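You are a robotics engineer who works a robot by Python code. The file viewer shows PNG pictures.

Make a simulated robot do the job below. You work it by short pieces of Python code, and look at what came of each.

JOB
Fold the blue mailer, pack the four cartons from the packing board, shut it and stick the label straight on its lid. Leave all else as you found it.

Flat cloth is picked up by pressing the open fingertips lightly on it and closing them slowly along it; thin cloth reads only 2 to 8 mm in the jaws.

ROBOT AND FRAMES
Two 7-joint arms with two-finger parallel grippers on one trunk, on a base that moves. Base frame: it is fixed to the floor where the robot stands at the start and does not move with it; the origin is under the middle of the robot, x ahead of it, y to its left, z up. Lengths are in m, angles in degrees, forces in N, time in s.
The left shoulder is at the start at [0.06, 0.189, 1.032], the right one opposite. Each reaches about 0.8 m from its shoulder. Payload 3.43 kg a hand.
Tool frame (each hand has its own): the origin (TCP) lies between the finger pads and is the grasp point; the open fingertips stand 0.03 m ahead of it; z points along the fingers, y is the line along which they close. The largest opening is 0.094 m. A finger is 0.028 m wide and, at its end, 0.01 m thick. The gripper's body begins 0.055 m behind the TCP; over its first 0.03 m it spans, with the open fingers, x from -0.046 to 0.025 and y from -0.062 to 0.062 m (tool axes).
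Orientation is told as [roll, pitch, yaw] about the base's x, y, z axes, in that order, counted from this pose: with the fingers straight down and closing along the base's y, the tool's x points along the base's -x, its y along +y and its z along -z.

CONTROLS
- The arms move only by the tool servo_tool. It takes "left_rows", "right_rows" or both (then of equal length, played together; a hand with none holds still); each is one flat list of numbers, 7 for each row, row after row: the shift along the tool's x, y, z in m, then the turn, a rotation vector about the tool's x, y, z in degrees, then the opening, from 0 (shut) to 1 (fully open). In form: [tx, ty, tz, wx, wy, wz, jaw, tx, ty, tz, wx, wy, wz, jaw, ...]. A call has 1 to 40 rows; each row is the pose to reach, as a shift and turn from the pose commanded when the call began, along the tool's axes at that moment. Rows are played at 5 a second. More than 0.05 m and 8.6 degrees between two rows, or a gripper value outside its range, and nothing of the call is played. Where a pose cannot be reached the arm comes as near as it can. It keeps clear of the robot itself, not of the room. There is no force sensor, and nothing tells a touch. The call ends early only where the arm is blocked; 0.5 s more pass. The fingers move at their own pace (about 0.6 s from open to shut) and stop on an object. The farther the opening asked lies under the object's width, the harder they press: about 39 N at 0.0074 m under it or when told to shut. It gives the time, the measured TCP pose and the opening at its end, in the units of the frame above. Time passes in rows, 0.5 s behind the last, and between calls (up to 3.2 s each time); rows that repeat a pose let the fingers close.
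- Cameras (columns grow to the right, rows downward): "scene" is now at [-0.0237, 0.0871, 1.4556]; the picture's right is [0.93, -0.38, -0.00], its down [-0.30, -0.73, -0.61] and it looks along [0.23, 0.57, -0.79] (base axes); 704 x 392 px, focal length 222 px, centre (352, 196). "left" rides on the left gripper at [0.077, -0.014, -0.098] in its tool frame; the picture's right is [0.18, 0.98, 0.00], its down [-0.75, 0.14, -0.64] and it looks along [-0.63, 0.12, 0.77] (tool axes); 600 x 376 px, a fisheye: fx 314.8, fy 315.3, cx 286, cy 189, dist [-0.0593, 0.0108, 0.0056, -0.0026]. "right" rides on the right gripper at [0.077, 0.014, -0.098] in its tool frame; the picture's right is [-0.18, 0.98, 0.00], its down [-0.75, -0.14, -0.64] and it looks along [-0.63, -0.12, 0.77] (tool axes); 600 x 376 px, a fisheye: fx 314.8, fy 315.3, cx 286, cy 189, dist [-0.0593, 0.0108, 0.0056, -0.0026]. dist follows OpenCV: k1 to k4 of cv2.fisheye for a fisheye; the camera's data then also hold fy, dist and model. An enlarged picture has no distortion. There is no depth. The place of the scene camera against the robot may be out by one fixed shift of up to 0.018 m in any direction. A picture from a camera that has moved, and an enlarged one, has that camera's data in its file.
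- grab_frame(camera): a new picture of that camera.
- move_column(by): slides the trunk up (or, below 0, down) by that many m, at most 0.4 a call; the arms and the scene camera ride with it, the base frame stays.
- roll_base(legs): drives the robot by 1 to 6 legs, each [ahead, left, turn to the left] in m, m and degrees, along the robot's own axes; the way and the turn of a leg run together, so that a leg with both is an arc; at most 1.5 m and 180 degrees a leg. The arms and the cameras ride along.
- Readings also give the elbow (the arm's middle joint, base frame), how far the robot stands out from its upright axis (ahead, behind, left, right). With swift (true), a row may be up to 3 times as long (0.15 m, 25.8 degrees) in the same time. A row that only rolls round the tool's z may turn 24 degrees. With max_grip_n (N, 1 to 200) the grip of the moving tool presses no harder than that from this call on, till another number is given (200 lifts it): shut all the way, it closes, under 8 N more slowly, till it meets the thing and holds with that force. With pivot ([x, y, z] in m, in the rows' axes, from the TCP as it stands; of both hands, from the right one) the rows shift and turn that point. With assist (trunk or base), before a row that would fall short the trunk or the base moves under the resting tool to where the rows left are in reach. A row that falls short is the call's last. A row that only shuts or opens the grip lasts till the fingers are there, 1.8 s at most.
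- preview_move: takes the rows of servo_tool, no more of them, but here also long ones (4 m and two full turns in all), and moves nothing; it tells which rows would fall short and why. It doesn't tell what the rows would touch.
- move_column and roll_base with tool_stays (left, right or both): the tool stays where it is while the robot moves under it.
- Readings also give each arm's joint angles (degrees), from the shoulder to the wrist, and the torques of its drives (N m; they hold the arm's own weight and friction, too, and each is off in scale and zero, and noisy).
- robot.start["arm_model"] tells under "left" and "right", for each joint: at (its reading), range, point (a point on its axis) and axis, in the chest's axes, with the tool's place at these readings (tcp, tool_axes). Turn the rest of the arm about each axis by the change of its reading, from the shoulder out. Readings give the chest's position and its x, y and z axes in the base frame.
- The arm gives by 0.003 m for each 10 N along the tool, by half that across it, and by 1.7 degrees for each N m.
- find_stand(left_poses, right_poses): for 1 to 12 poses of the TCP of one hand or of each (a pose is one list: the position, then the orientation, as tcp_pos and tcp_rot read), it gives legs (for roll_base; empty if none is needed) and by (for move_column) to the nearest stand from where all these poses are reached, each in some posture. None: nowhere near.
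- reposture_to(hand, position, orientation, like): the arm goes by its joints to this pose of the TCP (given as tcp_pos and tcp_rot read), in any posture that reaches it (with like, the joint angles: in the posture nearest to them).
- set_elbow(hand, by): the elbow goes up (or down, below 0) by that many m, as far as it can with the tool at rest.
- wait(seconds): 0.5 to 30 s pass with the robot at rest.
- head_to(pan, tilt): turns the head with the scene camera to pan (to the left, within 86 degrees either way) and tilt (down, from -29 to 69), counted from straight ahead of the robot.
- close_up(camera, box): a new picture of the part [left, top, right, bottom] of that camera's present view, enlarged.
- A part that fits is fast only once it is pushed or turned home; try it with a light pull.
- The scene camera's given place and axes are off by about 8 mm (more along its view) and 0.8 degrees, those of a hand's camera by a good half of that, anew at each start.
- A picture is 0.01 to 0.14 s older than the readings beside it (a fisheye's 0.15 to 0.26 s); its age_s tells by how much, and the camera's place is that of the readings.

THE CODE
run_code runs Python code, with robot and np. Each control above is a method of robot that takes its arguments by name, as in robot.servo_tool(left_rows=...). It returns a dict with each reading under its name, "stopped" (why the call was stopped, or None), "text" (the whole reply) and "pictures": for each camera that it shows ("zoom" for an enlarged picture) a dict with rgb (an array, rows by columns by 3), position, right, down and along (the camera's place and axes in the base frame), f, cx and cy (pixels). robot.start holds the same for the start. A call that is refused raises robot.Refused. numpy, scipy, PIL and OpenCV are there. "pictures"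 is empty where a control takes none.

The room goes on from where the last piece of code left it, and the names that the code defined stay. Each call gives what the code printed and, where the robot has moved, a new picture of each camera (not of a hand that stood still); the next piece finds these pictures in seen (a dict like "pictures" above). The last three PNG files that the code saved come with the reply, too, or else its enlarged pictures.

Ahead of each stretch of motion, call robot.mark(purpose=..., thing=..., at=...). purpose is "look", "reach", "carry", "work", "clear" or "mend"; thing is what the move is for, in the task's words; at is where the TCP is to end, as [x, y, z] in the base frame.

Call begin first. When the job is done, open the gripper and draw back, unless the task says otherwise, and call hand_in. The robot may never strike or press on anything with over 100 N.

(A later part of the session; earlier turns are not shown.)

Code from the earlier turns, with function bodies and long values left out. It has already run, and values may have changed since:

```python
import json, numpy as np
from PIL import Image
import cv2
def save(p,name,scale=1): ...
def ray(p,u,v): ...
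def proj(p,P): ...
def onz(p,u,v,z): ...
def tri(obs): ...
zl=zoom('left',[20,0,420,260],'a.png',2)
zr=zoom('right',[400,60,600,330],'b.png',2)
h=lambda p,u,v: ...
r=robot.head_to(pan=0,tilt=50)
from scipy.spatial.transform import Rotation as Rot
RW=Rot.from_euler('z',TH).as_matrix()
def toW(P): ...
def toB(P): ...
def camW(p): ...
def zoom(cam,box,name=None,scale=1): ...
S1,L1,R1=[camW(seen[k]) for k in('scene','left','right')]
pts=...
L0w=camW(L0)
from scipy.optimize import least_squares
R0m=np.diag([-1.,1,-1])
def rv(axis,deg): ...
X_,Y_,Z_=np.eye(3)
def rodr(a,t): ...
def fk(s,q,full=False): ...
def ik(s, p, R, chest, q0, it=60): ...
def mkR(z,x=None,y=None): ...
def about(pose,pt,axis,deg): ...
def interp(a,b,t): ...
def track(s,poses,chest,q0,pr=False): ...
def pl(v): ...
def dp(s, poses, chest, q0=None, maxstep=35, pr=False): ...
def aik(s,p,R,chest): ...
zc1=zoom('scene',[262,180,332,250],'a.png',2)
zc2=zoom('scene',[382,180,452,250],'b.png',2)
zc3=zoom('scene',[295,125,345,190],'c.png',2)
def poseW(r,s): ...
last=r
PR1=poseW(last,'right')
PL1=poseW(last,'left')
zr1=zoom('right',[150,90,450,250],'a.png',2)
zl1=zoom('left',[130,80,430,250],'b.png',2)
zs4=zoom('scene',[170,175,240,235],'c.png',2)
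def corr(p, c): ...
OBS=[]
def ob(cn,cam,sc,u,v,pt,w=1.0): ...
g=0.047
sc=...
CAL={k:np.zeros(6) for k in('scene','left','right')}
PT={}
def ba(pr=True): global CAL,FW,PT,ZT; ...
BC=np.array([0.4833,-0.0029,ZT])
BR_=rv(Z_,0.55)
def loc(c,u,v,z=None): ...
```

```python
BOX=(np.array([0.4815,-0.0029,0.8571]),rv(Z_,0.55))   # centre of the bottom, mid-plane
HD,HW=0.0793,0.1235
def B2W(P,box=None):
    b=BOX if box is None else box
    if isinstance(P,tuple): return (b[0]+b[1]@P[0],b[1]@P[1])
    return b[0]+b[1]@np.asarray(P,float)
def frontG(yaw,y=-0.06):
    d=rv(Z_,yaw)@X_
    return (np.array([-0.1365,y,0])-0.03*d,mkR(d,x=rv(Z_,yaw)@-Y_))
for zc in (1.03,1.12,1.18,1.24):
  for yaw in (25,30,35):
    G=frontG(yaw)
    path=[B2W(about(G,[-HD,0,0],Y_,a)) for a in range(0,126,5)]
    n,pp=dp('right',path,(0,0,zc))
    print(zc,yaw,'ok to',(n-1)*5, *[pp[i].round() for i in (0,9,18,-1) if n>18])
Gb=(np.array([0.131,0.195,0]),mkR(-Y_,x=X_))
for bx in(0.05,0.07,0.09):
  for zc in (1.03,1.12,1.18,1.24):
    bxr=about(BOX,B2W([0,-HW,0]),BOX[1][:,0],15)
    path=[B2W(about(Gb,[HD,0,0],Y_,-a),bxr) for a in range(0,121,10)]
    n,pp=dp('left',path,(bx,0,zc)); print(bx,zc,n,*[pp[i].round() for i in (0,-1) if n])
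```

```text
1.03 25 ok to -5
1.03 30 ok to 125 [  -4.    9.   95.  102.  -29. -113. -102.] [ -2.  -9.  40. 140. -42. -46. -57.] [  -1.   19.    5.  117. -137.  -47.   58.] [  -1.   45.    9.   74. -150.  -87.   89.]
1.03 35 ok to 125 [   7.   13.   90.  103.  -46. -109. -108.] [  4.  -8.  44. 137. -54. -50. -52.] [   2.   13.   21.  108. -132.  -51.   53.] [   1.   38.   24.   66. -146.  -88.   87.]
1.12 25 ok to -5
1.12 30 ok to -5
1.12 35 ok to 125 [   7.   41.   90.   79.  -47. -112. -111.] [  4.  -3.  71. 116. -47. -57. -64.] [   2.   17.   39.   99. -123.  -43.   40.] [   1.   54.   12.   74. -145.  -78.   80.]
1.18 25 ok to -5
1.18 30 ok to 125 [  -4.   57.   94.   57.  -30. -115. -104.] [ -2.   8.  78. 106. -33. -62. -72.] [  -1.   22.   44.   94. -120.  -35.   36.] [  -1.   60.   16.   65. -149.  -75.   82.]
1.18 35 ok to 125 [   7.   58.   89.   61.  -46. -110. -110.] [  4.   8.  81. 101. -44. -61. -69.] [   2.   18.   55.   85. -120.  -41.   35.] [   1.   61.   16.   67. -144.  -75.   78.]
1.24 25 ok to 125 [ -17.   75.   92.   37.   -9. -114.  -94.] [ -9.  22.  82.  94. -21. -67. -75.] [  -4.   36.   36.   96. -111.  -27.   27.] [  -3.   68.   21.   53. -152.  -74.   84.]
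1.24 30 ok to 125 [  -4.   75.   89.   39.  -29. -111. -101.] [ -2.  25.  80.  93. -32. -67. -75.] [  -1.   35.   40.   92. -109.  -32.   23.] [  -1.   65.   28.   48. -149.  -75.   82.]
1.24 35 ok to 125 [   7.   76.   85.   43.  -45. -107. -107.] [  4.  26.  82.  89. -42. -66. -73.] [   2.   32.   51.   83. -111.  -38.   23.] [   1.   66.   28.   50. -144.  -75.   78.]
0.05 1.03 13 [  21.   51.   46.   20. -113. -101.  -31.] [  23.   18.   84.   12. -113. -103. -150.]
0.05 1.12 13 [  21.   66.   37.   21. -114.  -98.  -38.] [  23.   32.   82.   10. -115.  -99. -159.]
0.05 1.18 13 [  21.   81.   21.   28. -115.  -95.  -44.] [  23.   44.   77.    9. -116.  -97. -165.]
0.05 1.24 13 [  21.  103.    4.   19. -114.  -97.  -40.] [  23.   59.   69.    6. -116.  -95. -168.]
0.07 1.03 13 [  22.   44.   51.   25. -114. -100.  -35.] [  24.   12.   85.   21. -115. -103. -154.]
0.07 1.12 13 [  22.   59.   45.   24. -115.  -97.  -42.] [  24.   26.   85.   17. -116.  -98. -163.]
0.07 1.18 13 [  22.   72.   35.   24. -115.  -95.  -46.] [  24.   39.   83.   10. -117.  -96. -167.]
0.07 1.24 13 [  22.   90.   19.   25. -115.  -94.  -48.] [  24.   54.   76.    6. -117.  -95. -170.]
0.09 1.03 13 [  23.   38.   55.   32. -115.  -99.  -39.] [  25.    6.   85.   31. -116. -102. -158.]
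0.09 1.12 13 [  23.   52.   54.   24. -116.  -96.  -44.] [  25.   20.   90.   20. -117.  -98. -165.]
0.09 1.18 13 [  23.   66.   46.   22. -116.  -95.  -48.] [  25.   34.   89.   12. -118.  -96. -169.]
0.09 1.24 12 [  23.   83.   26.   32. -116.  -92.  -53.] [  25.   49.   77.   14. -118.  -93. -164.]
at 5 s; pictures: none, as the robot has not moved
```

```python
CMD={'left':(*poseW(last,'left'),1.0),'right':(*poseW(last,'right'),1.0)}
def ip(a,b,t):
    p,R=interp(a,b,t); return (p,R,a[2]+(b[2]-a[2])*t)
def ang(a,b): return np.degrees(Rot.from_matrix(a[1].T@b[1]).magnitude())
def J(P,j): return (np.asarray(P[0],float),P[1],j)
def sh(P,d,j=None): return (P[0]+np.asarray(d,float),P[1],P[2] if j is None else j)
def sht(P,d,j=None): return (P[0]+P[1]@np.asarray(d,float),P[1],P[2] if j is None else j)
def dense(w,blend=0.4,n=12):
    out=[w[0]]; cur=w[0]
    for i in range(1,len(w)):
        b=blend[i] if isinstance(blend,(list,tuple)) else blend
        if i==len(w)-1 or b==0:
            out+=[ip(cur,w[i],t) for t in np.linspace(0,1,n+1)[1:]]; cur=w[i]
        else:
            A=ip(w[i],w[i-1],b); B=ip(w[i],w[i+1],b)
            out+=[ip(cur,A,t) for t in np.linspace(0,1,n+1)[1:]]
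            out+=[ip(ip(A,w[i],t),ip(w[i],B,t),t) for t in np.linspace(0,1,n+1)[1:]]; cur=B
    return out
def timed(*paths,v=0.035,w=7.5,ramp=1.5,N=None):
    # paths of equal length are timed together
    d=np.array([max(max(np.linalg.norm(p[i+1][0]-p[i][0])/v,ang(p[i],p[i+1])/w,abs(p[i+1][2]-p[i][2])/0.3,1e-6) for p in paths) for i in range(len(paths[0])-1)])
    s=np.r_[0,np.cumsum(d)]; 
    if N is None: N=max(2,int(np.ceil(s[-1]+ramp)))
    k=np.arange(N)+0.5; sp=np.minimum(1,np.minimum(k,N-k)/max(ramp,1e-6)); u=np.cumsum(sp)/sp.sum()*s[-1]
    outs=[]
    for p in paths:
        o=[]
        for x in u:
            i=min(np.searchsorted(s,x,side='right')-1,len(d)-1); o.append(ip(p[i],p[i+1],min(1,(x-s[i])/d[i])))
        outs.append(o)
    return outs[0] if len(paths)==1 else outs
def rows(s,poses):
    c=CMD[s]; out=[]; prev=np.zeros(3)
    for P in poses:
        w=Rot.from_matrix(c[1].T@P[1]).as_rotvec(); a=np.linalg.norm(w)
        if a>1e-6:
            w2=w*(1-2*np.pi/a)
            if np.linalg.norm(w2-prev)<np.linalg.norm(w-prev): w=w2
        prev=w
        out+=list(c[1].T@(P[0]-c[0]))+list(np.degrees(w))+[float(np.clip(P[2],0,1))]
    return [round(float(x),5) for x in out]
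def pad(a,b):
    n=max(len(a),len(b)); return a+[a[-1]]*(n-len(a)), b+[b[-1]]*(n-len(b))
def prev_(left=None,right=None):
    kw={}
    if left and right: left,right=pad(left,right)
    for s,p in(('left',left),('right',right)):
        if p:
            if len(p)>40: p=[p[int(i)] for i in np.linspace(0,len(p)-1,40).round()]
            kw[s+'_rows']=rows(s,p)
    r=robot.preview_move(**kw); print('preview:',r['text']); return r
def chestW(r=None):
    r=r or last; c=toW(r['chest position']); return (c[0],c[1],c[2],r['robot x, y, heading'][2]-26.7)
def rep(hands=('left','right')):
    for s in hands:
        M=poseW(last,s); c=CMD[s]
        print(s,'at',M[0],'err mm',((M[0]-c[0])*1000).round(1),'deg',np.degrees(Rot.from_matrix(M[1]@c[1].T).as_rotvec()).round(1),'gap',last[s+'_finger_gap'],'q',last[s+'_joint angles'],'tq',last[s+'_joint torques'])
def sync(s,k=1.0):
    M=poseW(last,s); CMD[s]=ip(CMD[s],(M[0],M[1],CMD[s][2]),k)
def go(left=None,right=None,free=(),**kw):
    global last
    if left and right: left,right=pad(left,right)
    n=len(left or right)
    for i in range(0,n,40):
        a={s+'_rows':rows(s,p[i:i+40]) for s,p in(('left',left),('right',right)) if p}
        r=robot.servo_tool(**a,**kw); last=r
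        for s,p in(('left',left),('right',right)):
            if p: CMD[s]=p[i:i+40][-1]
        if r['stopped']:
            print('STOPPED',r['stopped']); print(r['text']); rep([s for s,p in(('left',left),('right',right)) if p]); return False
    print('t',last['time'],'rows',n,'chest',np.round(chestW(),4)); rep([s for s,p in(('left',left),('right',right)) if p])
    for s in free: sync(s,0.5)
    return True
def mark(purpose,thing,P): robot.mark(purpose=purpose,thing=thing,at=[round(float(x),4) for x in toB(P[0] if isinstance(P,tuple) else P)])
GF=J(B2W(frontG(35)),0.35)
mark('reach','front wall of the blue mailer',GF)
last=robot.move_column(by=0.15); sync('left'); sync('right'); rep(); print(chestW())
PRE=sht(GF,[0,0,-0.04])
qs=np.array(last['right_joint angles']); Q=aik('right',PRE[0],PRE[1],chestW()); print(Q.round()[::2])
```

```text
left at [0.3338 0.402  1.1446] err mm [0. 0. 0.] deg [0. 0. 0.] gap 0.0941 q [37.7, 7.7, 11.0, 106.4, 0.0, 55.0, -37.8] tq [0.03, -9.02, -7.95, -4.72, -0.02, 0.05, -0.05]
right at [0.3494 0.0132 1.1411] err mm [0. 0. 0.] deg [0. 0. 0.] gap 0.0942 q [-34.7, 7.5, 13.8, 104.0, 0.0, 54.8, 34.7] tq [-0.04, -8.92, -5.46, -3.21, -0.07, 0.1, -0.05]
(np.float64(0.0008981113363413859), np.float64(0.0015631365991284883), np.float64(1.1815), -0.09999999999999787)
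[[  30.   58.   95.   57.  -69. -102. -118.]
 [  30.   63.   86.   65.  -70. -103. -122.]
 [  30.   68.   77.   73.  -71. -104. -126.]
 [  30.   74.   67.   82.  -72. -106. -129.]
 [  30.   80.   55.   90.  -73. -107. -133.]
 [  30.   88.   43.   99.  -74. -108. -137.]
 [  30.   97.   26.  110.  -75. -109. -142.]
 [  30.  115.   -6.  129.  -77. -110. -146.]]
at 7 s; pictures: scene, right, left
```

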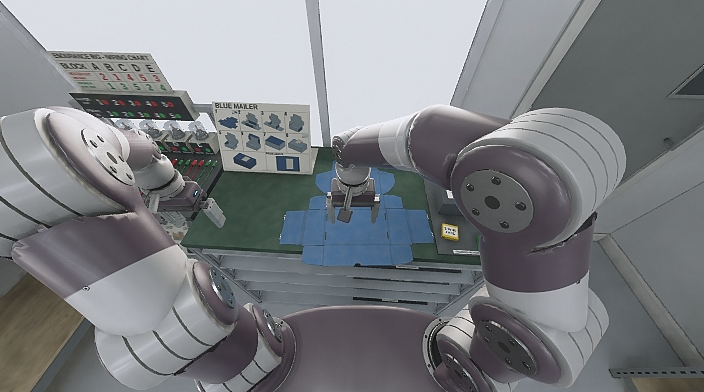

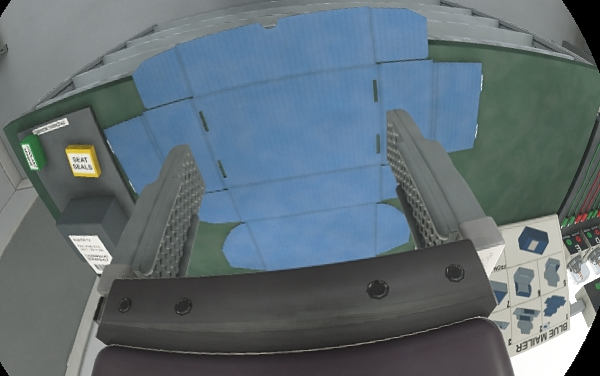

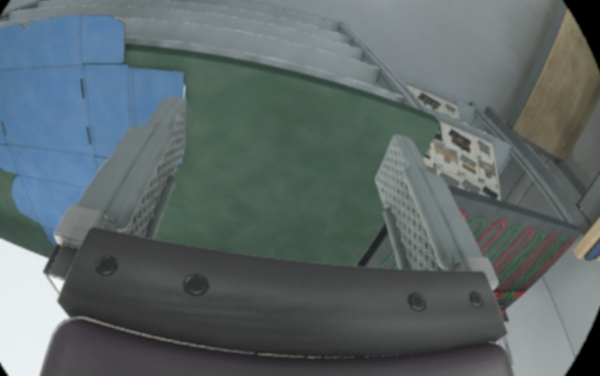

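```python
def mir(P,sy=1,sx=1): return [(sx*x,sy*y) for x,y in P]
EAR=[(0.082,0.1205),(0.082,0.192),(0.085,0.195),(0.140,0.195),(0.152,0.170),(0.155,0.1205)]
DUST=[(0.160,0.1125),(0.168,0.133),(0.190,0.157),(0.228,0.181),(0.283,0.181),(0.306,0.1125)]
PAN={'bottom':(None,None,None,[(-HD,-HW),(HD,-HW),(HD,HW),(-HD,HW)]),
 'front':('bottom',[-HD,0,0],Y_,[(-HD,-.1205),(-.158,-.1205),(-.158,.1205),(-HD,.1205)]),
 'back':('bottom',[HD,0,0],-Y_,[(HD,-.1205),(.160,-.1205),(.160,.1205),(HD,.1205)]),
 'lid':('back',[.160,0,0],-Y_,[(.160,-.1125),(.314,-.1125),(.314,.1125),(.160,.1125)]),
 'tuck':('lid',[.314,0,0],-Y_,[(.314,-.1075),(.366,-.1075),(.386,-.087),(.386,.087),(.366,.1075),(.314,.1075)])}
for n,sy in(('L',1),('R',-1)):
    PAN['fe'+n]=('front',[0,sy*.1205,0],sy*X_,mir(EAR,sy,-1)); PAN['be'+n]=('back',[0,sy*.1205,0],sy*X_,mir(EAR,sy))
    PAN['dust'+n]=('lid',[0,sy*.1125,0],sy*X_,mir(DUST,sy))
    PAN['out'+n]=('bottom',[0,sy*HW,0],sy*X_,mir([(-.081,HW),(-.081,.202),(.081,.202),(.081,HW)],sy))
    PAN['sp'+n]=('out'+n,[0,sy*.202,0],sy*X_,mir([(-.0765,.202),(-.0765,.2085),(.0765,.2085),(.0765,.202)],sy))
    PAN['in'+n]=('sp'+n,[0,sy*.2085,0],sy*X_,mir([(-.0765,.2085),(-.074,.2845),(-.055,.2845),(-.054,.288),(-.028,.288),(-.027,.2845),(.027,.2845),(.028,.288),(.054,.288),(.055,.2845),(.074,.2845),(.0765,.2085)],sy))
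ANG={k:0.0 for k in PAN}
def pT(n,A=None,box=None):
    A=ANG if A is None else A; box=BOX if box is None else box
    par,pt,ax,_=PAN[n]
    if par is None: return box[0],box[1]
    t,R=pT(par,A,box); Q=rv(ax,A[n]); pt=np.array(pt,float)
    return t+R@(pt-Q@pt),R@Q
def pP(n,P,A=None,box=None):
    t,R=pT(n,A,box)
    if isinstance(P,tuple): return (t+R@P[0],R@P[1])+tuple(P[2:])
    return t+np.asarray(P,float)@R.T
def cc(p,cn): return corr(p,CAL[cn])
def overlay(cam,name,sc=2,A=None,box=None,zoff=0.0015,only=None,hands=(),extra=None):
    im=cv2.resize(np.asarray(cam['rgb']).astype(np.uint8),None,fx=sc,fy=sc,interpolation=cv2.INTER_CUBIC)
    def line(P,col,closed=True):
        P=np.array(P); P=np.vstack([P,P[:1]]) if closed else P
        D=np.vstack([np.linspace(P[i],P[i+1],8) for i in range(len(P)-1)])
        ok=(D-cam['position'])@cam['along']>0.01
        uv=(proj(cam,D)*sc*16).clip(-1e6,1e6).astype(np.int32)
        for i in range(len(D)-1):
            if ok[i] and ok[i+1]: cv2.line(im,tuple(map(int,uv[i])),tuple(map(int,uv[i+1])),col,1,cv2.LINE_AA,4)
    for n in (only if only is not None else PAN):
        line(pP(n,[[x,y,zoff] for x,y in PAN[n][3]],A,box),(255,255,0))
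    for P,gap in hands:
        for sy in(1,-1): line([P[0]+P[1]@[x,sy*gap/2,z] for x,z in((.0135,.03),(-.0135,.03),(-.0135,0),(.0135,0))],(255,0,0))
    for P in (extra or []): line(P,(255,0,255))
    Image.fromarray(im).save(name)
def Z(cn,box): return cc(zoom(cn,box),cn)
def SE(cn): return cc(camW(seen[cn]),cn)
def hand(s): return (poseW(last,s),last[s+'_finger_gap'])
z=Z('scene',[265,160,445,275]); overlay(z,'a.png',hands=[hand('right')])
z=Z('right',[110,10,480,270]); overlay(z,'b.png',hands=[hand('right')])
overlay(SE('left'),'c.png',hands=[hand('left')])
qe=np.array([30,63,86,65,-70,-103,-122.]); ch=chestW()
for t in np.linspace(0,1,11):
    p,R=fk('right',qs+(qe-qs)*t); print(p+ch[:3],R[:,2],R[:,0])
```

```text
[0.3488 0.0116 1.142 ] [-0.0004  0.0001 -1.    ] [-1.     -0.0001  0.0004]
[ 0.4171 -0.0144  1.0826] [ 0.1446 -0.0089 -0.9894] [-0.9586 -0.249  -0.1379]
[ 0.4678 -0.0465  1.0231] [ 0.2653  0.0038 -0.9642] [-0.8295 -0.5088 -0.2303]
[ 0.498  -0.0783  0.9643] [ 0.3604  0.0511 -0.9314] [-0.6178 -0.735  -0.2794]
[ 0.5066 -0.1047  0.9083] [ 0.4315  0.1366 -0.8917] [-0.346  -0.8878 -0.3035]
[ 0.4945 -0.1221  0.8592] [ 0.4838  0.2552 -0.8371] [-0.0505 -0.9468 -0.3178]
[ 0.4652 -0.1289  0.822 ] [ 0.5264  0.3932 -0.7539] [ 0.2278 -0.9195 -0.3205]
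[ 0.424  -0.1259  0.8017] [ 0.5719  0.5279 -0.6279] [ 0.4538 -0.8412 -0.294 ]
[ 0.3771 -0.1166  0.8013] [ 0.6323  0.6287 -0.4526] [ 0.6027 -0.7663 -0.2224]
[ 0.3304 -0.1065  0.8209] [ 0.7131  0.6605 -0.235 ] [ 0.6553 -0.7471 -0.1116]
[ 0.287  -0.1022  0.8567] [0.806  0.5919 0.0016] [ 0.5919 -0.806   0.005 ]
at 7 s; pictures: a.png, b.png, c.png
```

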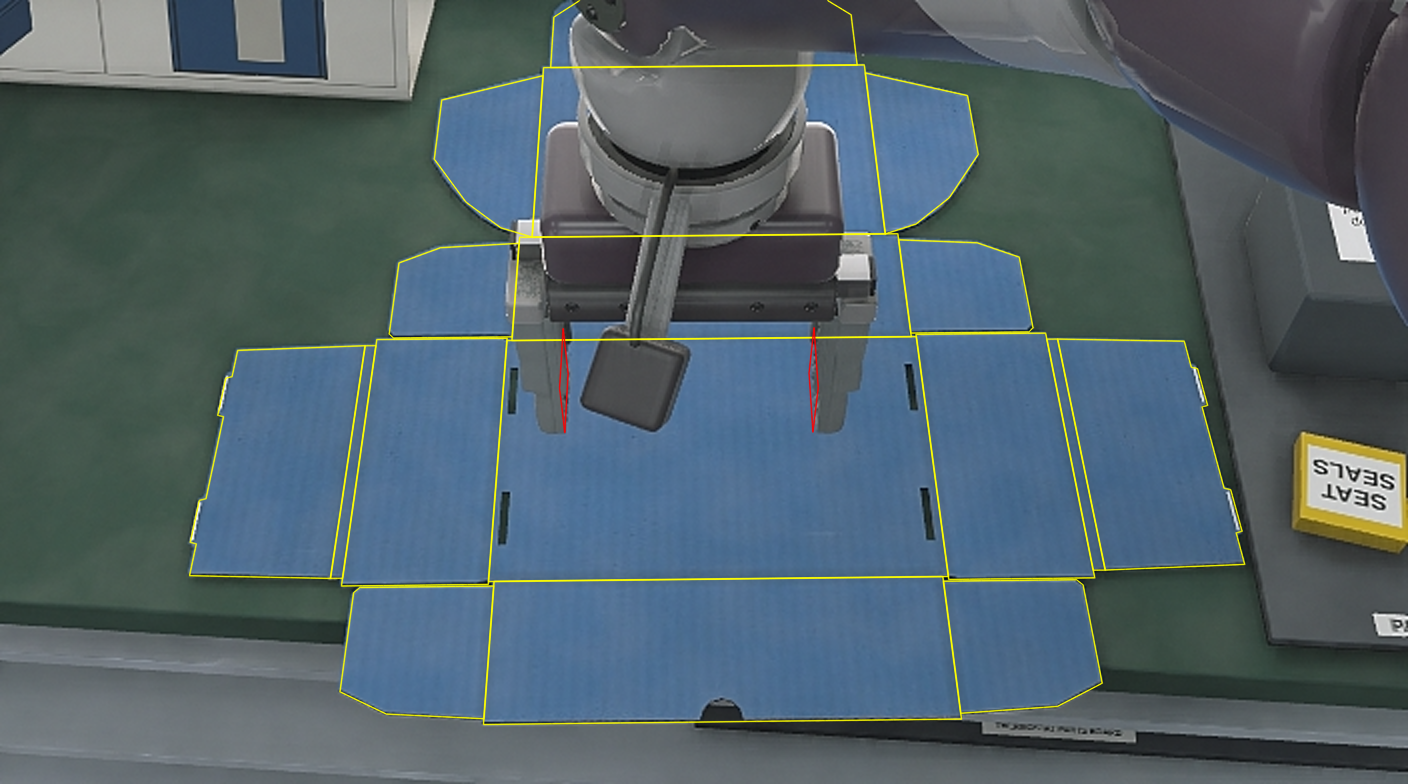

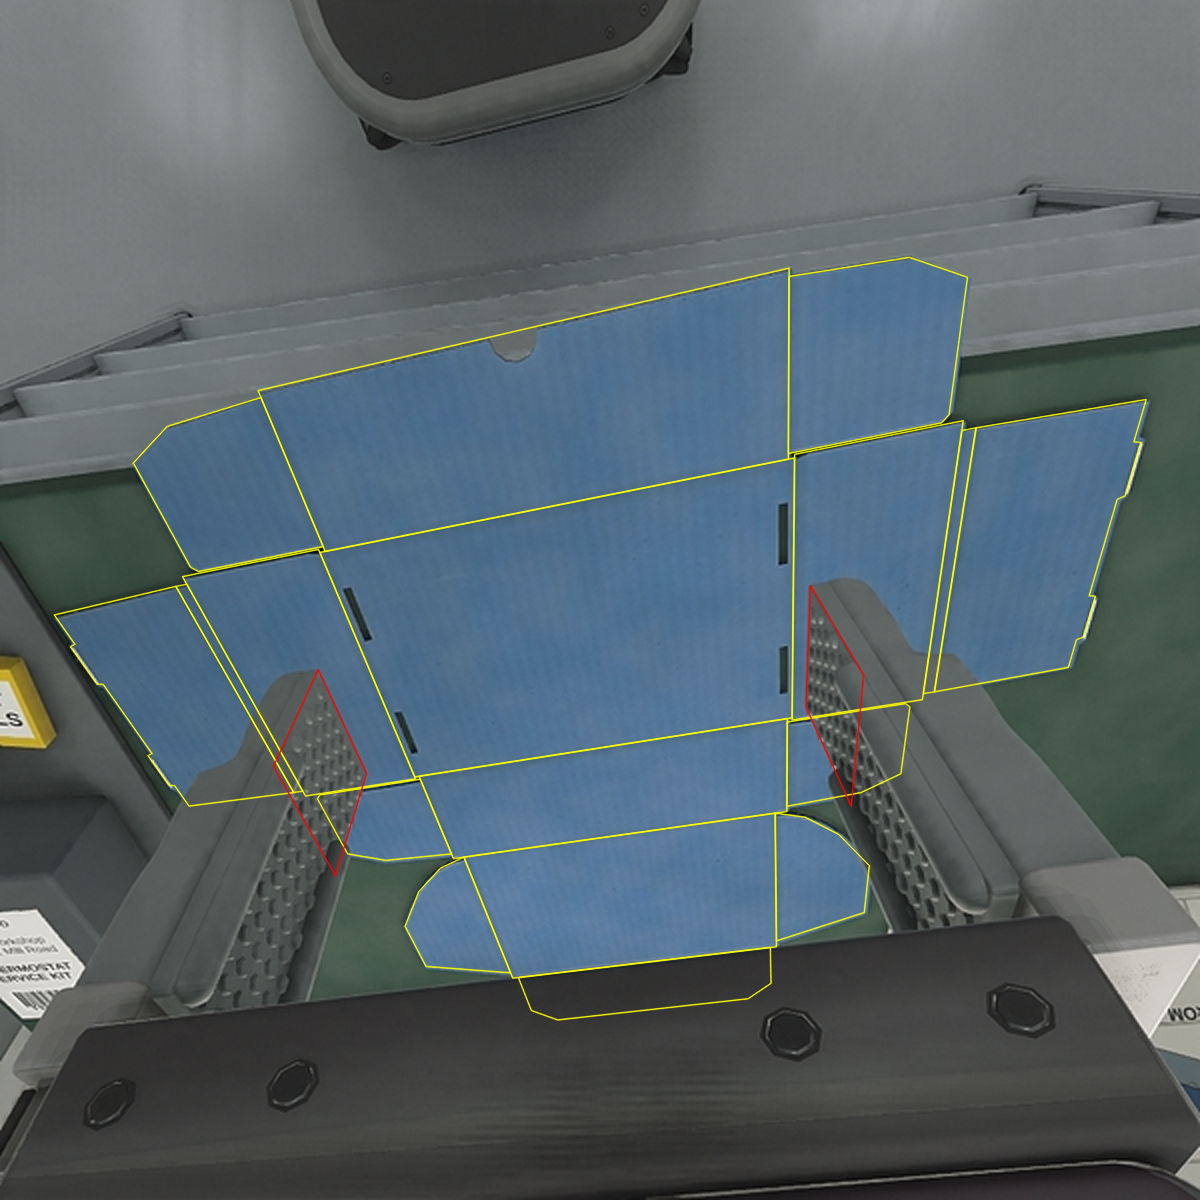

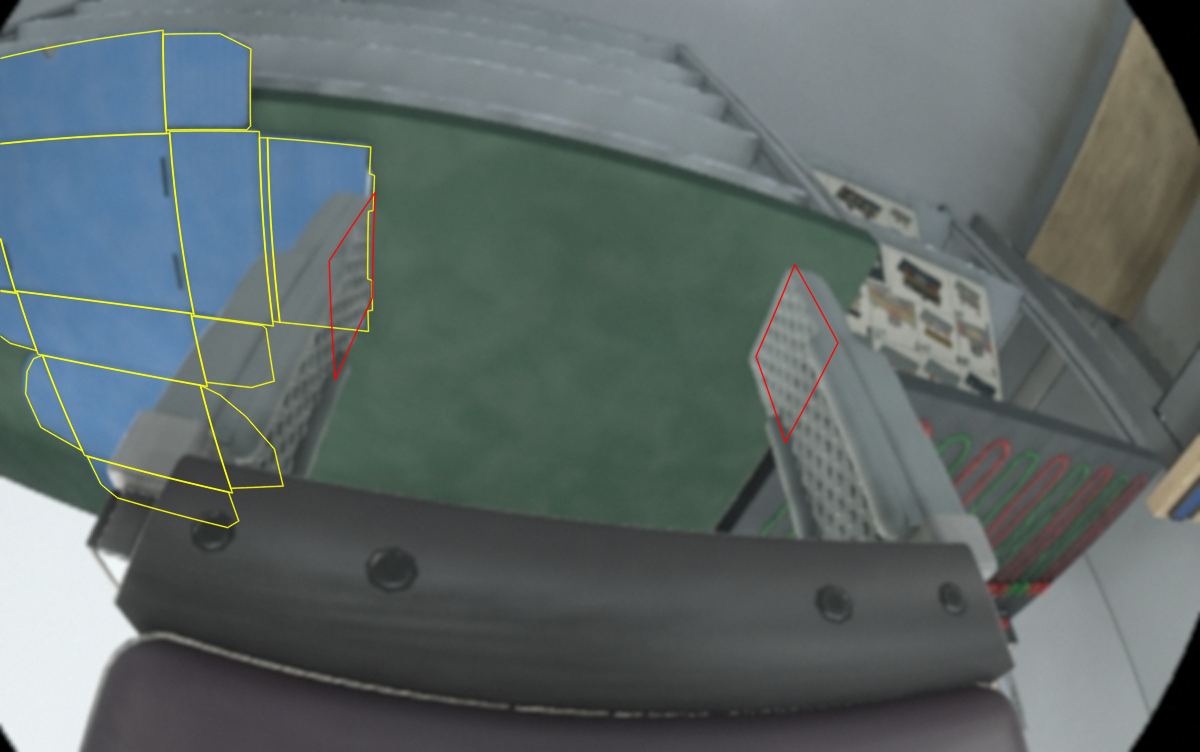

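```python
def ss(t): t=np.clip(t,0,1); return t*t*(3-2*t)
c0=CMD['right']; azd=35.0; hvec=rv(Z_,azd)@X_; nvec=rv(Z_,azd)@Y_
Rend_noroll=rv(nvec,-90)@c0[1]; dR=Rot.from_matrix(Rend_noroll.T@PRE[1]).as_rotvec(); print(np.degrees(dR))
shp=np.array([0.06,-0.188,0]); path=[]
for t in np.linspace(0,1,41):
    R=rv(nvec,-90*t)@c0[1]@Rot.from_rotvec(dR*t).as_matrix()
    d=PRE[0]-c0[0]; lat=d@nvec; al=d@hvec
    p=c0[0]+hvec*(al*ss(t/0.9))+nvec*lat*ss((t-0.35)/0.65)+Z_*d[2]*t**1.15
    path.append((p,R,1-0.6*t))
P1=timed(path,v=0.03,w=7.5)
n,pp=dp('right',P1,chestW(),qs,pr=True); print(n,len(P1))
FOLD=[J(B2W(about(frontG(35),[-HD,0,0],Y_,a)),0) for a in np.linspace(0,120,17)]
prev_(right=P1+[GF]+FOLD[1:]);
```

```text
[  -0.5477   -0.4782 -124.9993]
[0.3493 0.0131 1.1386] [-35.   7.  15. 104.  -0.  53.  33.]
[0.3481 0.0123 1.1296] [-35.   1.  22. 105.   0.  47.  27.]
[0.3456 0.0105 1.1192] [-35.   0.  21. 111.   0.  38.  21.]
[0.3419 0.008  1.1081] [-35.  -2.  22. 116.   0.  30.  15.]
[0.3372 0.0047 1.0965] [-35.  -5.  26. 119.   0.  22.   9.]
[0.3317 0.0008 1.0844] [-35.  -9.  31. 122.   1.  14.   3.]
[ 0.3255 -0.0035  1.0721] [-35.  -9.  31. 128.   5.   4.  -7.]
[ 0.3188 -0.0082  1.0594] [-35. -10.  34. 132.  -3.  -7.  -4.]
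[ 0.312  -0.0137  1.0464] [-34.  -7.  34. 137.  -2. -19. -12.]
[ 0.3059 -0.0205  1.0333] [-33. -10.  42. 137.  -3. -29. -18.]
[ 0.3005 -0.0286  1.0199] [-32.  -8.  48. 138.  -4. -41. -24.]
[ 0.2959 -0.0375  1.0063] [-29.  -7.  55. 137.  -6. -53. -31.]
[ 0.292  -0.047   0.9925] [-25.  -4.  63. 135.  -9. -65. -39.]
[ 0.2889 -0.0567  0.9786] [-20.   2.  70. 131. -13. -77. -48.]
[ 0.2865 -0.0663  0.9645] [-13.   7.  76. 125. -19. -86. -58.]
[ 0.2849 -0.0754  0.9503] [ -4.  16.  80. 118. -28. -94. -70.]
[ 0.284  -0.0838  0.9359] [  5.  25.  82. 111. -38. -98. -83.]
[ 0.2839 -0.0911  0.9214] [ 14.  33.  83. 104. -47. -99. -95.]
[ 0.2846 -0.097   0.9067] [  22.   40.   84.   96.  -56.  -99. -104.]
[ 0.2861 -0.1011  0.892 ] [  26.   49.   82.   89.  -62. -100. -112.]
[ 0.2877 -0.1036  0.8771] [  29.   55.   83.   80.  -66. -101. -117.]
[ 0.2885 -0.1048  0.8621] [  30.   62.   83.   71.  -69. -103. -121.]
[ 0.2886 -0.1049  0.8571] [  30.   65.   81.   69.  -70. -104. -124.]
23 23
preview: right hand would fall short: row 13, 14, 15, 16, 17, 18, 19, 20, 21, 22, 23, 24, 25, 26, 27, 28, 29, 30 (row 13: the arm would meet the robot's body; short by 0.004 m and 2.0 degrees; another posture of the arm reaches the last pose; with assist the robot looks for a place from which the rows are in reach)
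at 7 s; pictures: scene
```

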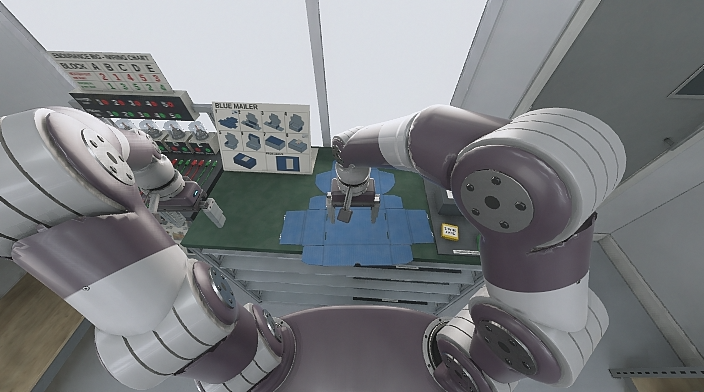

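```python
def mkpath(PRE,bulge,pw=1.0,lat0=0.3):
    dR=Rot.from_matrix(Rend_noroll.T@PRE[1]).as_rotvec(); path=[]
    for t in np.linspace(0,1,41):
        R=rv(nvec,-90*t)@c0[1]@Rot.from_rotvec(dR*t).as_matrix()
        d=PRE[0]-c0[0]; lat=d@nvec; al=d@hvec
        p=c0[0]+hvec*(al*t+bulge*np.sin(np.pi*t**pw))+nvec*lat*ss((t-lat0)/(1-lat0))+Z_*d[2]*t
        path.append((p,R,1-0.6*t))
    return timed(path,v=0.03,w=7.5)
for b,pw in((0.05,1.0),(0.08,1.2),(0.11,1.3)):
    P1=mkpath(PRE,b,pw); print(b,len(P1),[P[0] for P in P1[12::2]])
    prev_(right=P1+[GF]+FOLD[1:]);
```

```text
0.05 23 [array([ 0.3463, -0.0139,  0.9794]), array([ 0.3401, -0.0329,  0.9532]), array([ 0.3308, -0.0539,  0.927 ]), array([ 0.3181, -0.0749,  0.9008]), array([ 0.3016, -0.0941,  0.8746]), array([ 0.2886, -0.1049,  0.8571])]
preview: right hand would fall short: row 16, 17, 18, 19, 20, 21, 22, 23, 24, 25, 26, 27, 28 (row 16: the arm would meet the robot's body; short by 0.018 m and 8.0 degrees; another posture of the arm reaches the last pose; with assist the robot looks for a place from which the rows are in reach)
0.08 23 [array([0.3718, 0.0039, 0.9794]), array([ 0.366 , -0.0148,  0.9532]), array([ 0.3537, -0.0379,  0.927 ]), array([ 0.3344, -0.0635,  0.9008]), array([ 0.3087, -0.0891,  0.8746]), array([ 0.2886, -0.1049,  0.8571])]
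preview: right hand would fall short: row 18, 19, 20, 21, 22, 23, 24, 25, 26, 27, 28 (row 18: the arm would meet the robot's body; short by 0.016 m and 6.0 degrees; another posture of the arm reaches the last pose; with assist the robot looks for a place from which the rows are in reach)
0.11 23 [array([0.3962, 0.021 , 0.9793]), array([0.3911, 0.0027, 0.9531]), array([ 0.3762, -0.0222,  0.9268]), array([ 0.3506, -0.0522,  0.9006]), array([ 0.3156, -0.0844,  0.8743]), array([ 0.2886, -0.1049,  0.8571])]
preview: right hand would fall short: row 28, 29, 30, 31, 32, 33, 34, 35 (row 28: the arm would meet the robot's body; short by 0.013 m and 9.0 degrees; another posture of the arm reaches the last pose; with assist the robot looks for a place from which the rows are in reach)
at 7 s; pictures: scene
```

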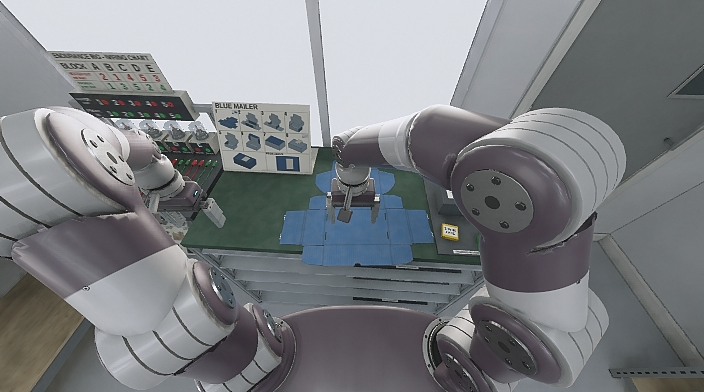

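```python
def mkpath2(PRE,bulge,pw=1.3,lat0=0.3,j1=0.4):
    Rm=rv(nvec,-90)@c0[1]; zend=PRE[1][:,2]; dyaw=np.degrees(np.arctan2(zend[1],zend[0]))-azd
    dR=Rot.from_matrix((rv(Z_,dyaw)@Rm).T@PRE[1]).as_rotvec(); path=[]
    for t in np.linspace(0,1,41):
        R=rv(Z_,dyaw*ss((t-0.4)/0.6))@rv(nvec,-90*t)@c0[1]@Rot.from_rotvec(dR*t).as_matrix()
        d=PRE[0]-c0[0]; lat=d@nvec; al=d@hvec
        p=c0[0]+hvec*(al*t+bulge*np.sin(np.pi*t**pw))+nvec*lat*ss((t-lat0)/(1-lat0))+Z_*d[2]*ss(0.15+t*0.85)*0+Z_*d[2]*(1-(1-t)**1.25)
        path.append((p,R,1-(1-j1)*t))
    return timed(path,v=0.03,w=7.5)
for yaw in(39,42,46):
    GF=J(B2W(frontG(yaw,-0.065)),0.35); PRE=sht(GF,[0,0,-0.04])
    FOLD=[J(B2W(about(frontG(yaw,-0.065),[-HD,0,0],Y_,a)),0) for a in np.linspace(0,120,17)]
    P1=mkpath2(PRE,0.085,1.2); print(yaw,len(P1))
    prev_(right=P1+[GF]+FOLD[1:]);
```

```text
39 23
preview: every row is in reach
42 23
preview: every row is in reach
46 23
preview: every row is in reach
at 7 s; pictures: scene
```

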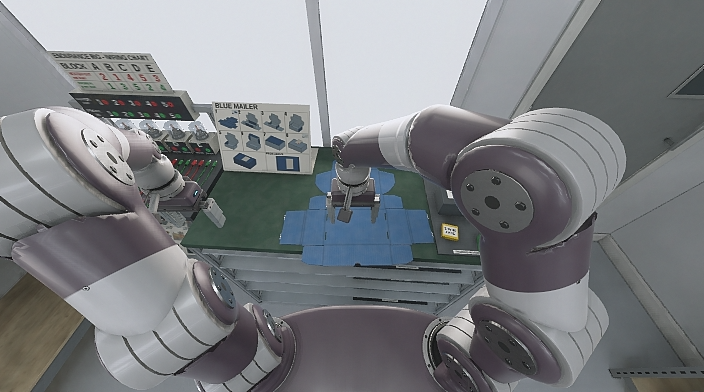

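```python
def boxpts(x,y,z,st=0.005):
    g=[np.linspace(a,b,max(2,int(np.ceil((b-a)/st))+1)) for a,b in(x,y,z)]
    G=np.stack(np.meshgrid(*g,indexing='ij'),-1); m=np.zeros(G.shape[:3],bool)
    m[[0,-1]]=1; m[:,[0,-1]]=1; m[:,:,[0,-1]]=1; return G[m]
_GC={}
def gparts(s,gap):
    key=(s,round(gap,3))
    if key in _GC: return _GC[key]
    g=gap/2; P={}
    for n,sy in(('f+',1),('f-',-1)):
        f=np.vstack([boxpts((-.014,.014),(g,g+.010),(.003,.03),.003),boxpts((-.014,.014),(g,g+.016),(-.058,.003),.004)]); f[:,1]*=sy; P[n]=f
    w=max(.052,g+.016)
    P['body']=np.vstack([boxpts((-.028,.026),(-w,w),(-.075,-.055),.006),boxpts((-.046,.026),(-.052,.052),(-.115,-.07),.008),boxpts((-.04,.04),(-.04,.04),(-.245,-.115),.012)])
    cy=.014 if s=='right' else -.014
    P['cam']=np.vstack([boxpts((.062,.105),(cy-.018,cy+.018),(-.128,-.085),.007),boxpts((.03,.08),(-.008+cy/2,.008+cy/2),(-.135,-.115),.008)])
    _GC[key]=P; return P
def gworld(s,P): return {k:P[0]+v@P[1].T for k,v in gparts(s,P[2]*0.094).items()}
from matplotlib.path import Path as MPath
def pdist(n,W,A=None,box=None):
    t,R=pT(n,A,box); L=(W-t)@R; poly=np.array(PAN[n][3]); ins=MPath(poly).contains_points(L[:,:2]); d=np.full(len(L),9.)
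    for a,b in zip(poly,np.roll(poly,-1,0)):
        e=b-a; u=np.clip((L[:,:2]-a)@e/(e@e),0,1); d=np.minimum(d,np.linalg.norm(L[:,:2]-a-u[:,None]*e,axis=1))
    d[ins]=0; return np.hypot(d,L[:,2])-0.0015
ZTAB=ZT-0.003
def edge_x(y): return 0.3636+0.0855*y
def tdist(W):
    dx=edge_x(W[:,1])-W[:,0]; dz=W[:,2]-ZTAB
    return np.where((dx<0)&(dz<0),np.maximum(dx,dz),np.hypot(np.maximum(dx,0),np.maximum(dz,0)))
def clear(s,P,A=None,box=None,lim=0.008):
    o=[]
    for k,W in gworld(s,P).items():
        d=tdist(W).min()
        if d<lim: o.append((k,'table',round(d*1000,1)))
        for n in PAN:
            d=pdist(n,W,A,box).min()
            if d<lim: o.append((k,n,round(d*1000,1)))
    return ' '.join('%s/%s:%s'%x for x in o)
yaw=40
GL=frontG(yaw,-0.065); GL=(GL[0]+[-0.001,0,0],GL[1])
GF=J(B2W(GL),0.35); PRE=sht(GF,[0,0,-0.05])
FOLD=[J(B2W(about(GL,[-HD,0,0],Y_,a)),0) for a in np.linspace(0,120,17)]
def mkpath3(PRE,bulge,pw):
    Rm=rv(nvec,-90)@c0[1]; zend=PRE[1][:,2]; dyaw=np.degrees(np.arctan2(zend[1],zend[0]))-azd
    dR=Rot.from_matrix((rv(Z_,dyaw)@Rm).T@PRE[1]).as_rotvec(); path=[]
    for t in np.linspace(0,1,41):
        R=rv(Z_,dyaw*ss((t-0.4)/0.6))@rv(nvec,-90*t)@c0[1]@Rot.from_rotvec(dR*t).as_matrix()
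        d=PRE[0]-c0[0]; lat=d@nvec; al=d@hvec
        p=c0[0]+hvec*(al*t+bulge*np.sin(np.pi*t**pw))+nvec*lat*ss((t-0.3)/0.7)+Z_*d[2]*t
        path.append((p,R,1-0.65*min(1,t*1.5)))
    return timed(path,v=0.03,w=7.5)
for b in(0.085,0.1):
    P1=mkpath3(PRE,b,1.15)
    for P in P1[15:]+[GF]: print(P[0],clear('right',P,lim=0.015))
    prev_(right=P1+[GF]+FOLD[1:]);
```

```text
Traceback (most recent call last):
  File "code21", line 19, in <module>
    from matplotlib.path import Path as MPath
ModuleNotFoundError: No module named 'matplotlib'
at 7 s; pictures: none, as the robot has not moved
```

```python
def pdist(n,W,A=None,box=None):
    t,R=pT(n,A,box); L=(W-t)@R; poly=np.array(PAN[n][3]); ins=np.zeros(len(L),bool); d=np.full(len(L),9.)
    for a,b in zip(poly,np.roll(poly,-1,0)):
        e=b-a; u=np.clip((L[:,:2]-a)@e/(e@e),0,1); d=np.minimum(d,np.linalg.norm(L[:,:2]-a-u[:,None]*e,axis=1))
        if abs(e[1])>1e-12: ins^=((a[1]>L[:,1])!=(b[1]>L[:,1]))&(L[:,0]<a[0]+e[0]*(L[:,1]-a[1])/e[1])
    d[ins]=0; return np.hypot(d,L[:,2])-0.0015
ZTAB=ZT-0.003
def edge_x(y): return 0.3636+0.0855*y
def tdist(W):
    dx=edge_x(W[:,1])-W[:,0]; dz=W[:,2]-ZTAB
    return np.where((dx<0)&(dz<0),np.maximum(dx,dz),np.hypot(np.maximum(dx,0),np.maximum(dz,0)))
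def clear(s,P,A=None,box=None,lim=0.008):
    o=[]
    for k,W in gworld(s,P).items():
        d=tdist(W).min()
        if d<lim: o.append((k,'table',round(d*1000,1)))
        for n in PAN:
            d=pdist(n,W,A,box).min()
            if d<lim: o.append((k,n,round(d*1000,1)))
    return ' '.join('%s/%s:%s'%x for x in o)
yaw=40
GL=frontG(yaw,-0.065); GL=(GL[0]+[-0.001,0,0],GL[1])
GF=J(B2W(GL),0.35); PRE=sht(GF,[0,0,-0.05])
FOLD=[J(B2W(about(GL,[-HD,0,0],Y_,a)),0) for a in np.linspace(0,120,17)]
def mkpath3(PRE,bulge,pw):
    Rm=rv(nvec,-90)@c0[1]; zend=PRE[1][:,2]; dyaw=np.degrees(np.arctan2(zend[1],zend[0]))-azd
    dR=Rot.from_matrix((rv(Z_,dyaw)@Rm).T@PRE[1]).as_rotvec(); path=[]
    for t in np.linspace(0,1,41):
        R=rv(Z_,dyaw*ss((t-0.4)/0.6))@rv(nvec,-90*t)@c0[1]@Rot.from_rotvec(dR*t).as_matrix()
        d=PRE[0]-c0[0]; lat=d@nvec; al=d@hvec
        p=c0[0]+hvec*(al*t+bulge*np.sin(np.pi*t**pw))+nvec*lat*ss((t-0.3)/0.7)+Z_*d[2]*t
        path.append((p,R,1-0.65*min(1,t*1.5)))
    return timed(path,v=0.03,w=7.5)
for b in(0.085,0.1):
    P1=mkpath3(PRE,b,1.15)
    for P in P1[15:]+[GF]: print(P[0],clear('right',P,lim=0.015))
    prev_(right=P1+[GF]+FOLD[1:]);
```

```text
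[ 0.3591 -0.0352  0.94  ] 
[ 0.3517 -0.0484  0.9271] 
[ 0.3427 -0.0623  0.9142] 
[ 0.3318 -0.0765  0.9011] f+/table:11.5 f+/front:6.6
[ 0.3192 -0.0906  0.888 ] f+/table:12.9 f+/front:-1.4
[ 0.305  -0.1044  0.8748] f+/front:-0.1
[ 0.2893 -0.1172  0.8615] f+/front:12.3
[ 0.2838 -0.1212  0.8571] 
[ 0.3218 -0.0887  0.8571] f+/table:3.0 f+/front:14.9 f-/front:14.9
preview: right hand would fall short: row 18, 19, 20, 21, 22, 23 (row 18: the arm would meet the robot's body; short by 0.008 m and 3.0 degrees; another posture of the arm reaches the last pose; with assist the robot looks for a place from which the rows are in reach)
[ 0.3696 -0.0278  0.94  ] 
[ 0.3612 -0.0419  0.9271] 
[ 0.3507 -0.0567  0.9142] 
[ 0.3383 -0.072   0.9011] f+/table:9.5 f+/front:6.6
[ 0.3239 -0.0874  0.888 ] f+/table:8.8 f+/front:-1.4
[ 0.3077 -0.1024  0.8748] f+/front:-0.8
[ 0.29   -0.1167  0.8615] f+/front:12.1
[ 0.2838 -0.1212  0.8571] 
[ 0.3218 -0.0887  0.8571] f+/table:3.0 f+/front:14.9 f-/front:14.9
preview: every row is in reach
at 7 s; pictures: scene
```

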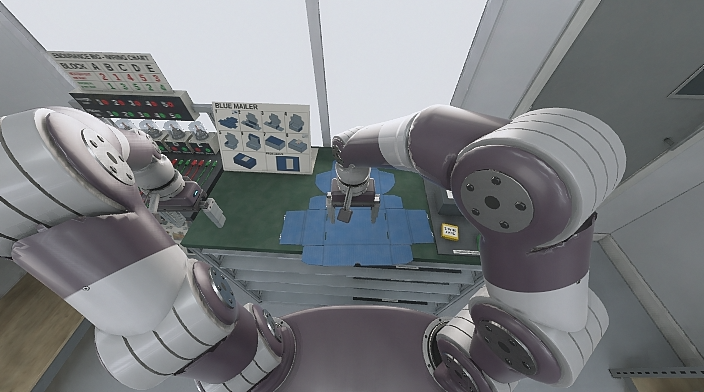

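```python
GL=frontG(40,-0.065); GL=(GL[0]+[-0.002,0,0],GL[1]); GF=J(B2W(GL),0.35)
FOLD=[J(B2W(about(GL,[-HD,0,0],Y_,a)),0) for a in np.linspace(0,120,17)]
Rp=rv(Z_,14)@GF[1]; PRE=(np.array([0.300,-0.115,0.8571])-0.03*Rp[:,2],Rp,0.35)
def mkpath4(PRE,bulge,pw):
    Rm=rv(nvec,-90)@c0[1]; zend=PRE[1][:,2]; dyaw=np.degrees(np.arctan2(zend[1],zend[0]))-azd
    dR=Rot.from_matrix((rv(Z_,dyaw)@Rm).T@PRE[1]).as_rotvec(); path=[]
    for t in np.linspace(0,1,41):
        R=rv(Z_,dyaw*ss((t-0.35)/0.55))@rv(nvec,-90*t)@c0[1]@Rot.from_rotvec(dR*t).as_matrix()
        d=PRE[0]-c0[0]; lat=d@nvec; al=d@hvec
        p=c0[0]+hvec*(al*t+bulge*np.sin(np.pi*t**pw)**2)+nvec*lat*ss((t-0.3)/0.6)+Z_*d[2]*t
        path.append((p,R,1-0.65*min(1,t*1.5)))
    return timed(path,v=0.03,w=7.5)
IN=None
for b in(0.06,0.08):
    P1=mkpath4(PRE,b,1.15); IN=timed(dense([PRE,GF]),v=0.015,w=4)
    for P in P1[15:]+IN: print(P[0],clear('right',P,lim=0.015))
    prev_(right=P1+IN+FOLD[2::2]);
```

```text
[ 0.3456 -0.0614  0.9499] 
[ 0.3397 -0.0752  0.9383] 
[ 0.3323 -0.0892  0.9265] 
[ 0.3234 -0.1028  0.9142] 
[ 0.3133 -0.1152  0.9015] f+/front:6.9
[ 0.3026 -0.1252  0.8883] f+/front:-0.5 f+/feR:10.9 cam/table:13.5
[ 0.2925 -0.1325  0.8749] f+/front:5.6 f+/feR:11.5
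[ 0.2847 -0.138   0.8616] 
[ 0.2826 -0.1394  0.8571] 
[ 0.2853 -0.1358  0.8571] 
[ 0.2935 -0.125   0.8571] f+/front:15.0 f-/front:15.0
[ 0.3017 -0.1141  0.8571] f+/front:14.9 f-/front:14.9
[ 0.3099 -0.1032  0.8571] f+/table:14.6 f+/front:14.9 f-/front:14.9
[ 0.3181 -0.0924  0.8571] f+/table:6.7 f+/front:14.9 f-/front:14.9
[ 0.3208 -0.0887  0.8571] f+/table:4.0 f+/front:14.9 f-/front:14.9
preview: every row is in reach
[ 0.3592 -0.0519  0.9499] 
[ 0.3514 -0.067   0.9383] 
[ 0.3418 -0.0825  0.9265] 
[ 0.3304 -0.0979  0.9142] 
[ 0.3179 -0.112   0.9015] f+/front:6.9 f+/feR:14.7 cam/table:11.9
[ 0.305  -0.1235  0.8883] f+/front:-1.4 f+/feR:10.0 cam/table:11.3
[ 0.2933 -0.1319  0.8749] f+/front:4.9 f+/feR:11.1
[ 0.2848 -0.1379  0.8616] 
[ 0.2826 -0.1394  0.8571] 
[ 0.2853 -0.1358  0.8571] 
[ 0.2935 -0.125   0.8571] f+/front:15.0 f-/front:15.0
[ 0.3017 -0.1141  0.8571] f+/front:14.9 f-/front:14.9
[ 0.3099 -0.1032  0.8571] f+/table:14.6 f+/front:14.9 f-/front:14.9
[ 0.3181 -0.0924  0.8571] f+/table:6.7 f+/front:14.9 f-/front:14.9
[ 0.3208 -0.0887  0.8571] f+/table:4.0 f+/front:14.9 f-/front:14.9
preview: every row is in reach
at 7 s; pictures: scene
```

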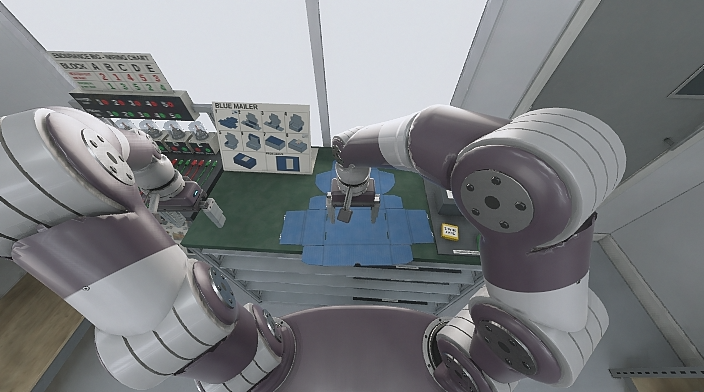

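```python
PRE=(np.array([0.296,-0.120,0.8571])-0.03*Rp[:,2],Rp,0.35)
for b,k in((0.05,0.022),(0.06,0.026)):
    P1=mkpath4(PRE,b,1.1); n=len(P1)
    P1=[sh(P,np.array([-1,-0.5,0])*k*np.exp(-((i-(n-4.6))/2.4)**2)*(i<n-1)) for i,P in enumerate(P1)]
    IN=timed(dense([PRE,GF]),v=0.015,w=4)
    for P in P1[14:]: print(P[0],clear('right',P,lim=0.025))
    r=prev_(right=P1+IN+FOLD[2::2]);
    if 'every row' in r['text']: break
```

```text
[ 0.3384 -0.0575  0.9612] 
[ 0.3341 -0.0708  0.9499] 
[ 0.3267 -0.0854  0.9383] 
[ 0.3152 -0.1014  0.9265] 
[ 0.3001 -0.1181  0.9142] f+/front:21.1
[ 0.2856 -0.1325  0.9015] f+/front:22.6
[ 0.2768 -0.1413  0.8883] f+/front:24.2
[ 0.2741 -0.1448  0.8749] f+/front:23.8
[ 0.2739 -0.1464  0.8616] 
[ 0.2786 -0.1444  0.8571] f+/front:22.6 f+/feR:24.7 f-/front:22.6 f-/feR:24.7
preview: every row is in reach
at 7 s; pictures: scene
```

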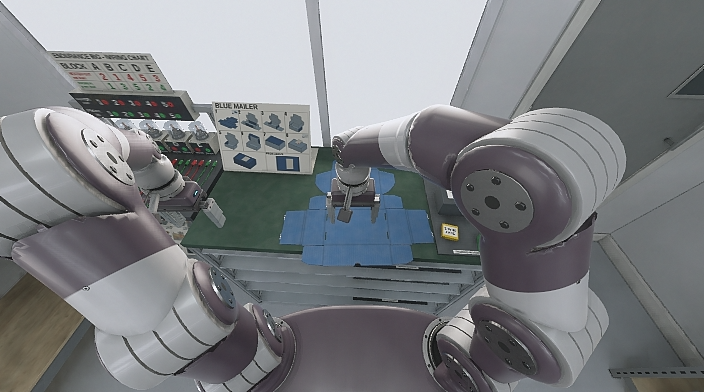

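```python
mark('reach','front wall of the blue mailer',GF)
go(right=P1,free=['right'])
z=Z('right',[130,60,450,280]); overlay(z,'a.png',hands=[hand('right')],only=['front','feR','feL','bottom'])
z=Z('scene',[265,160,445,300]); overlay(z,'b.png',hands=[hand('right')])
```

```text
t 12.6 rows 24 chest [ 0.0004 -0.0004  1.1836 -0.1   ]
right at [ 0.278  -0.1451  0.8567] err mm [-0.6 -0.7 -0.4] deg [ 0.  -0.3 -0.1] gap 0.033 q [51.4, 60.5, 76.4, 63.9, -104.9, -84.6, -110.3] tq [0.01, -8.48, -0.61, 1.5, -0.32, -1.15, -0.03]
at 13 s; pictures: scene, right, a.png, b.png
```

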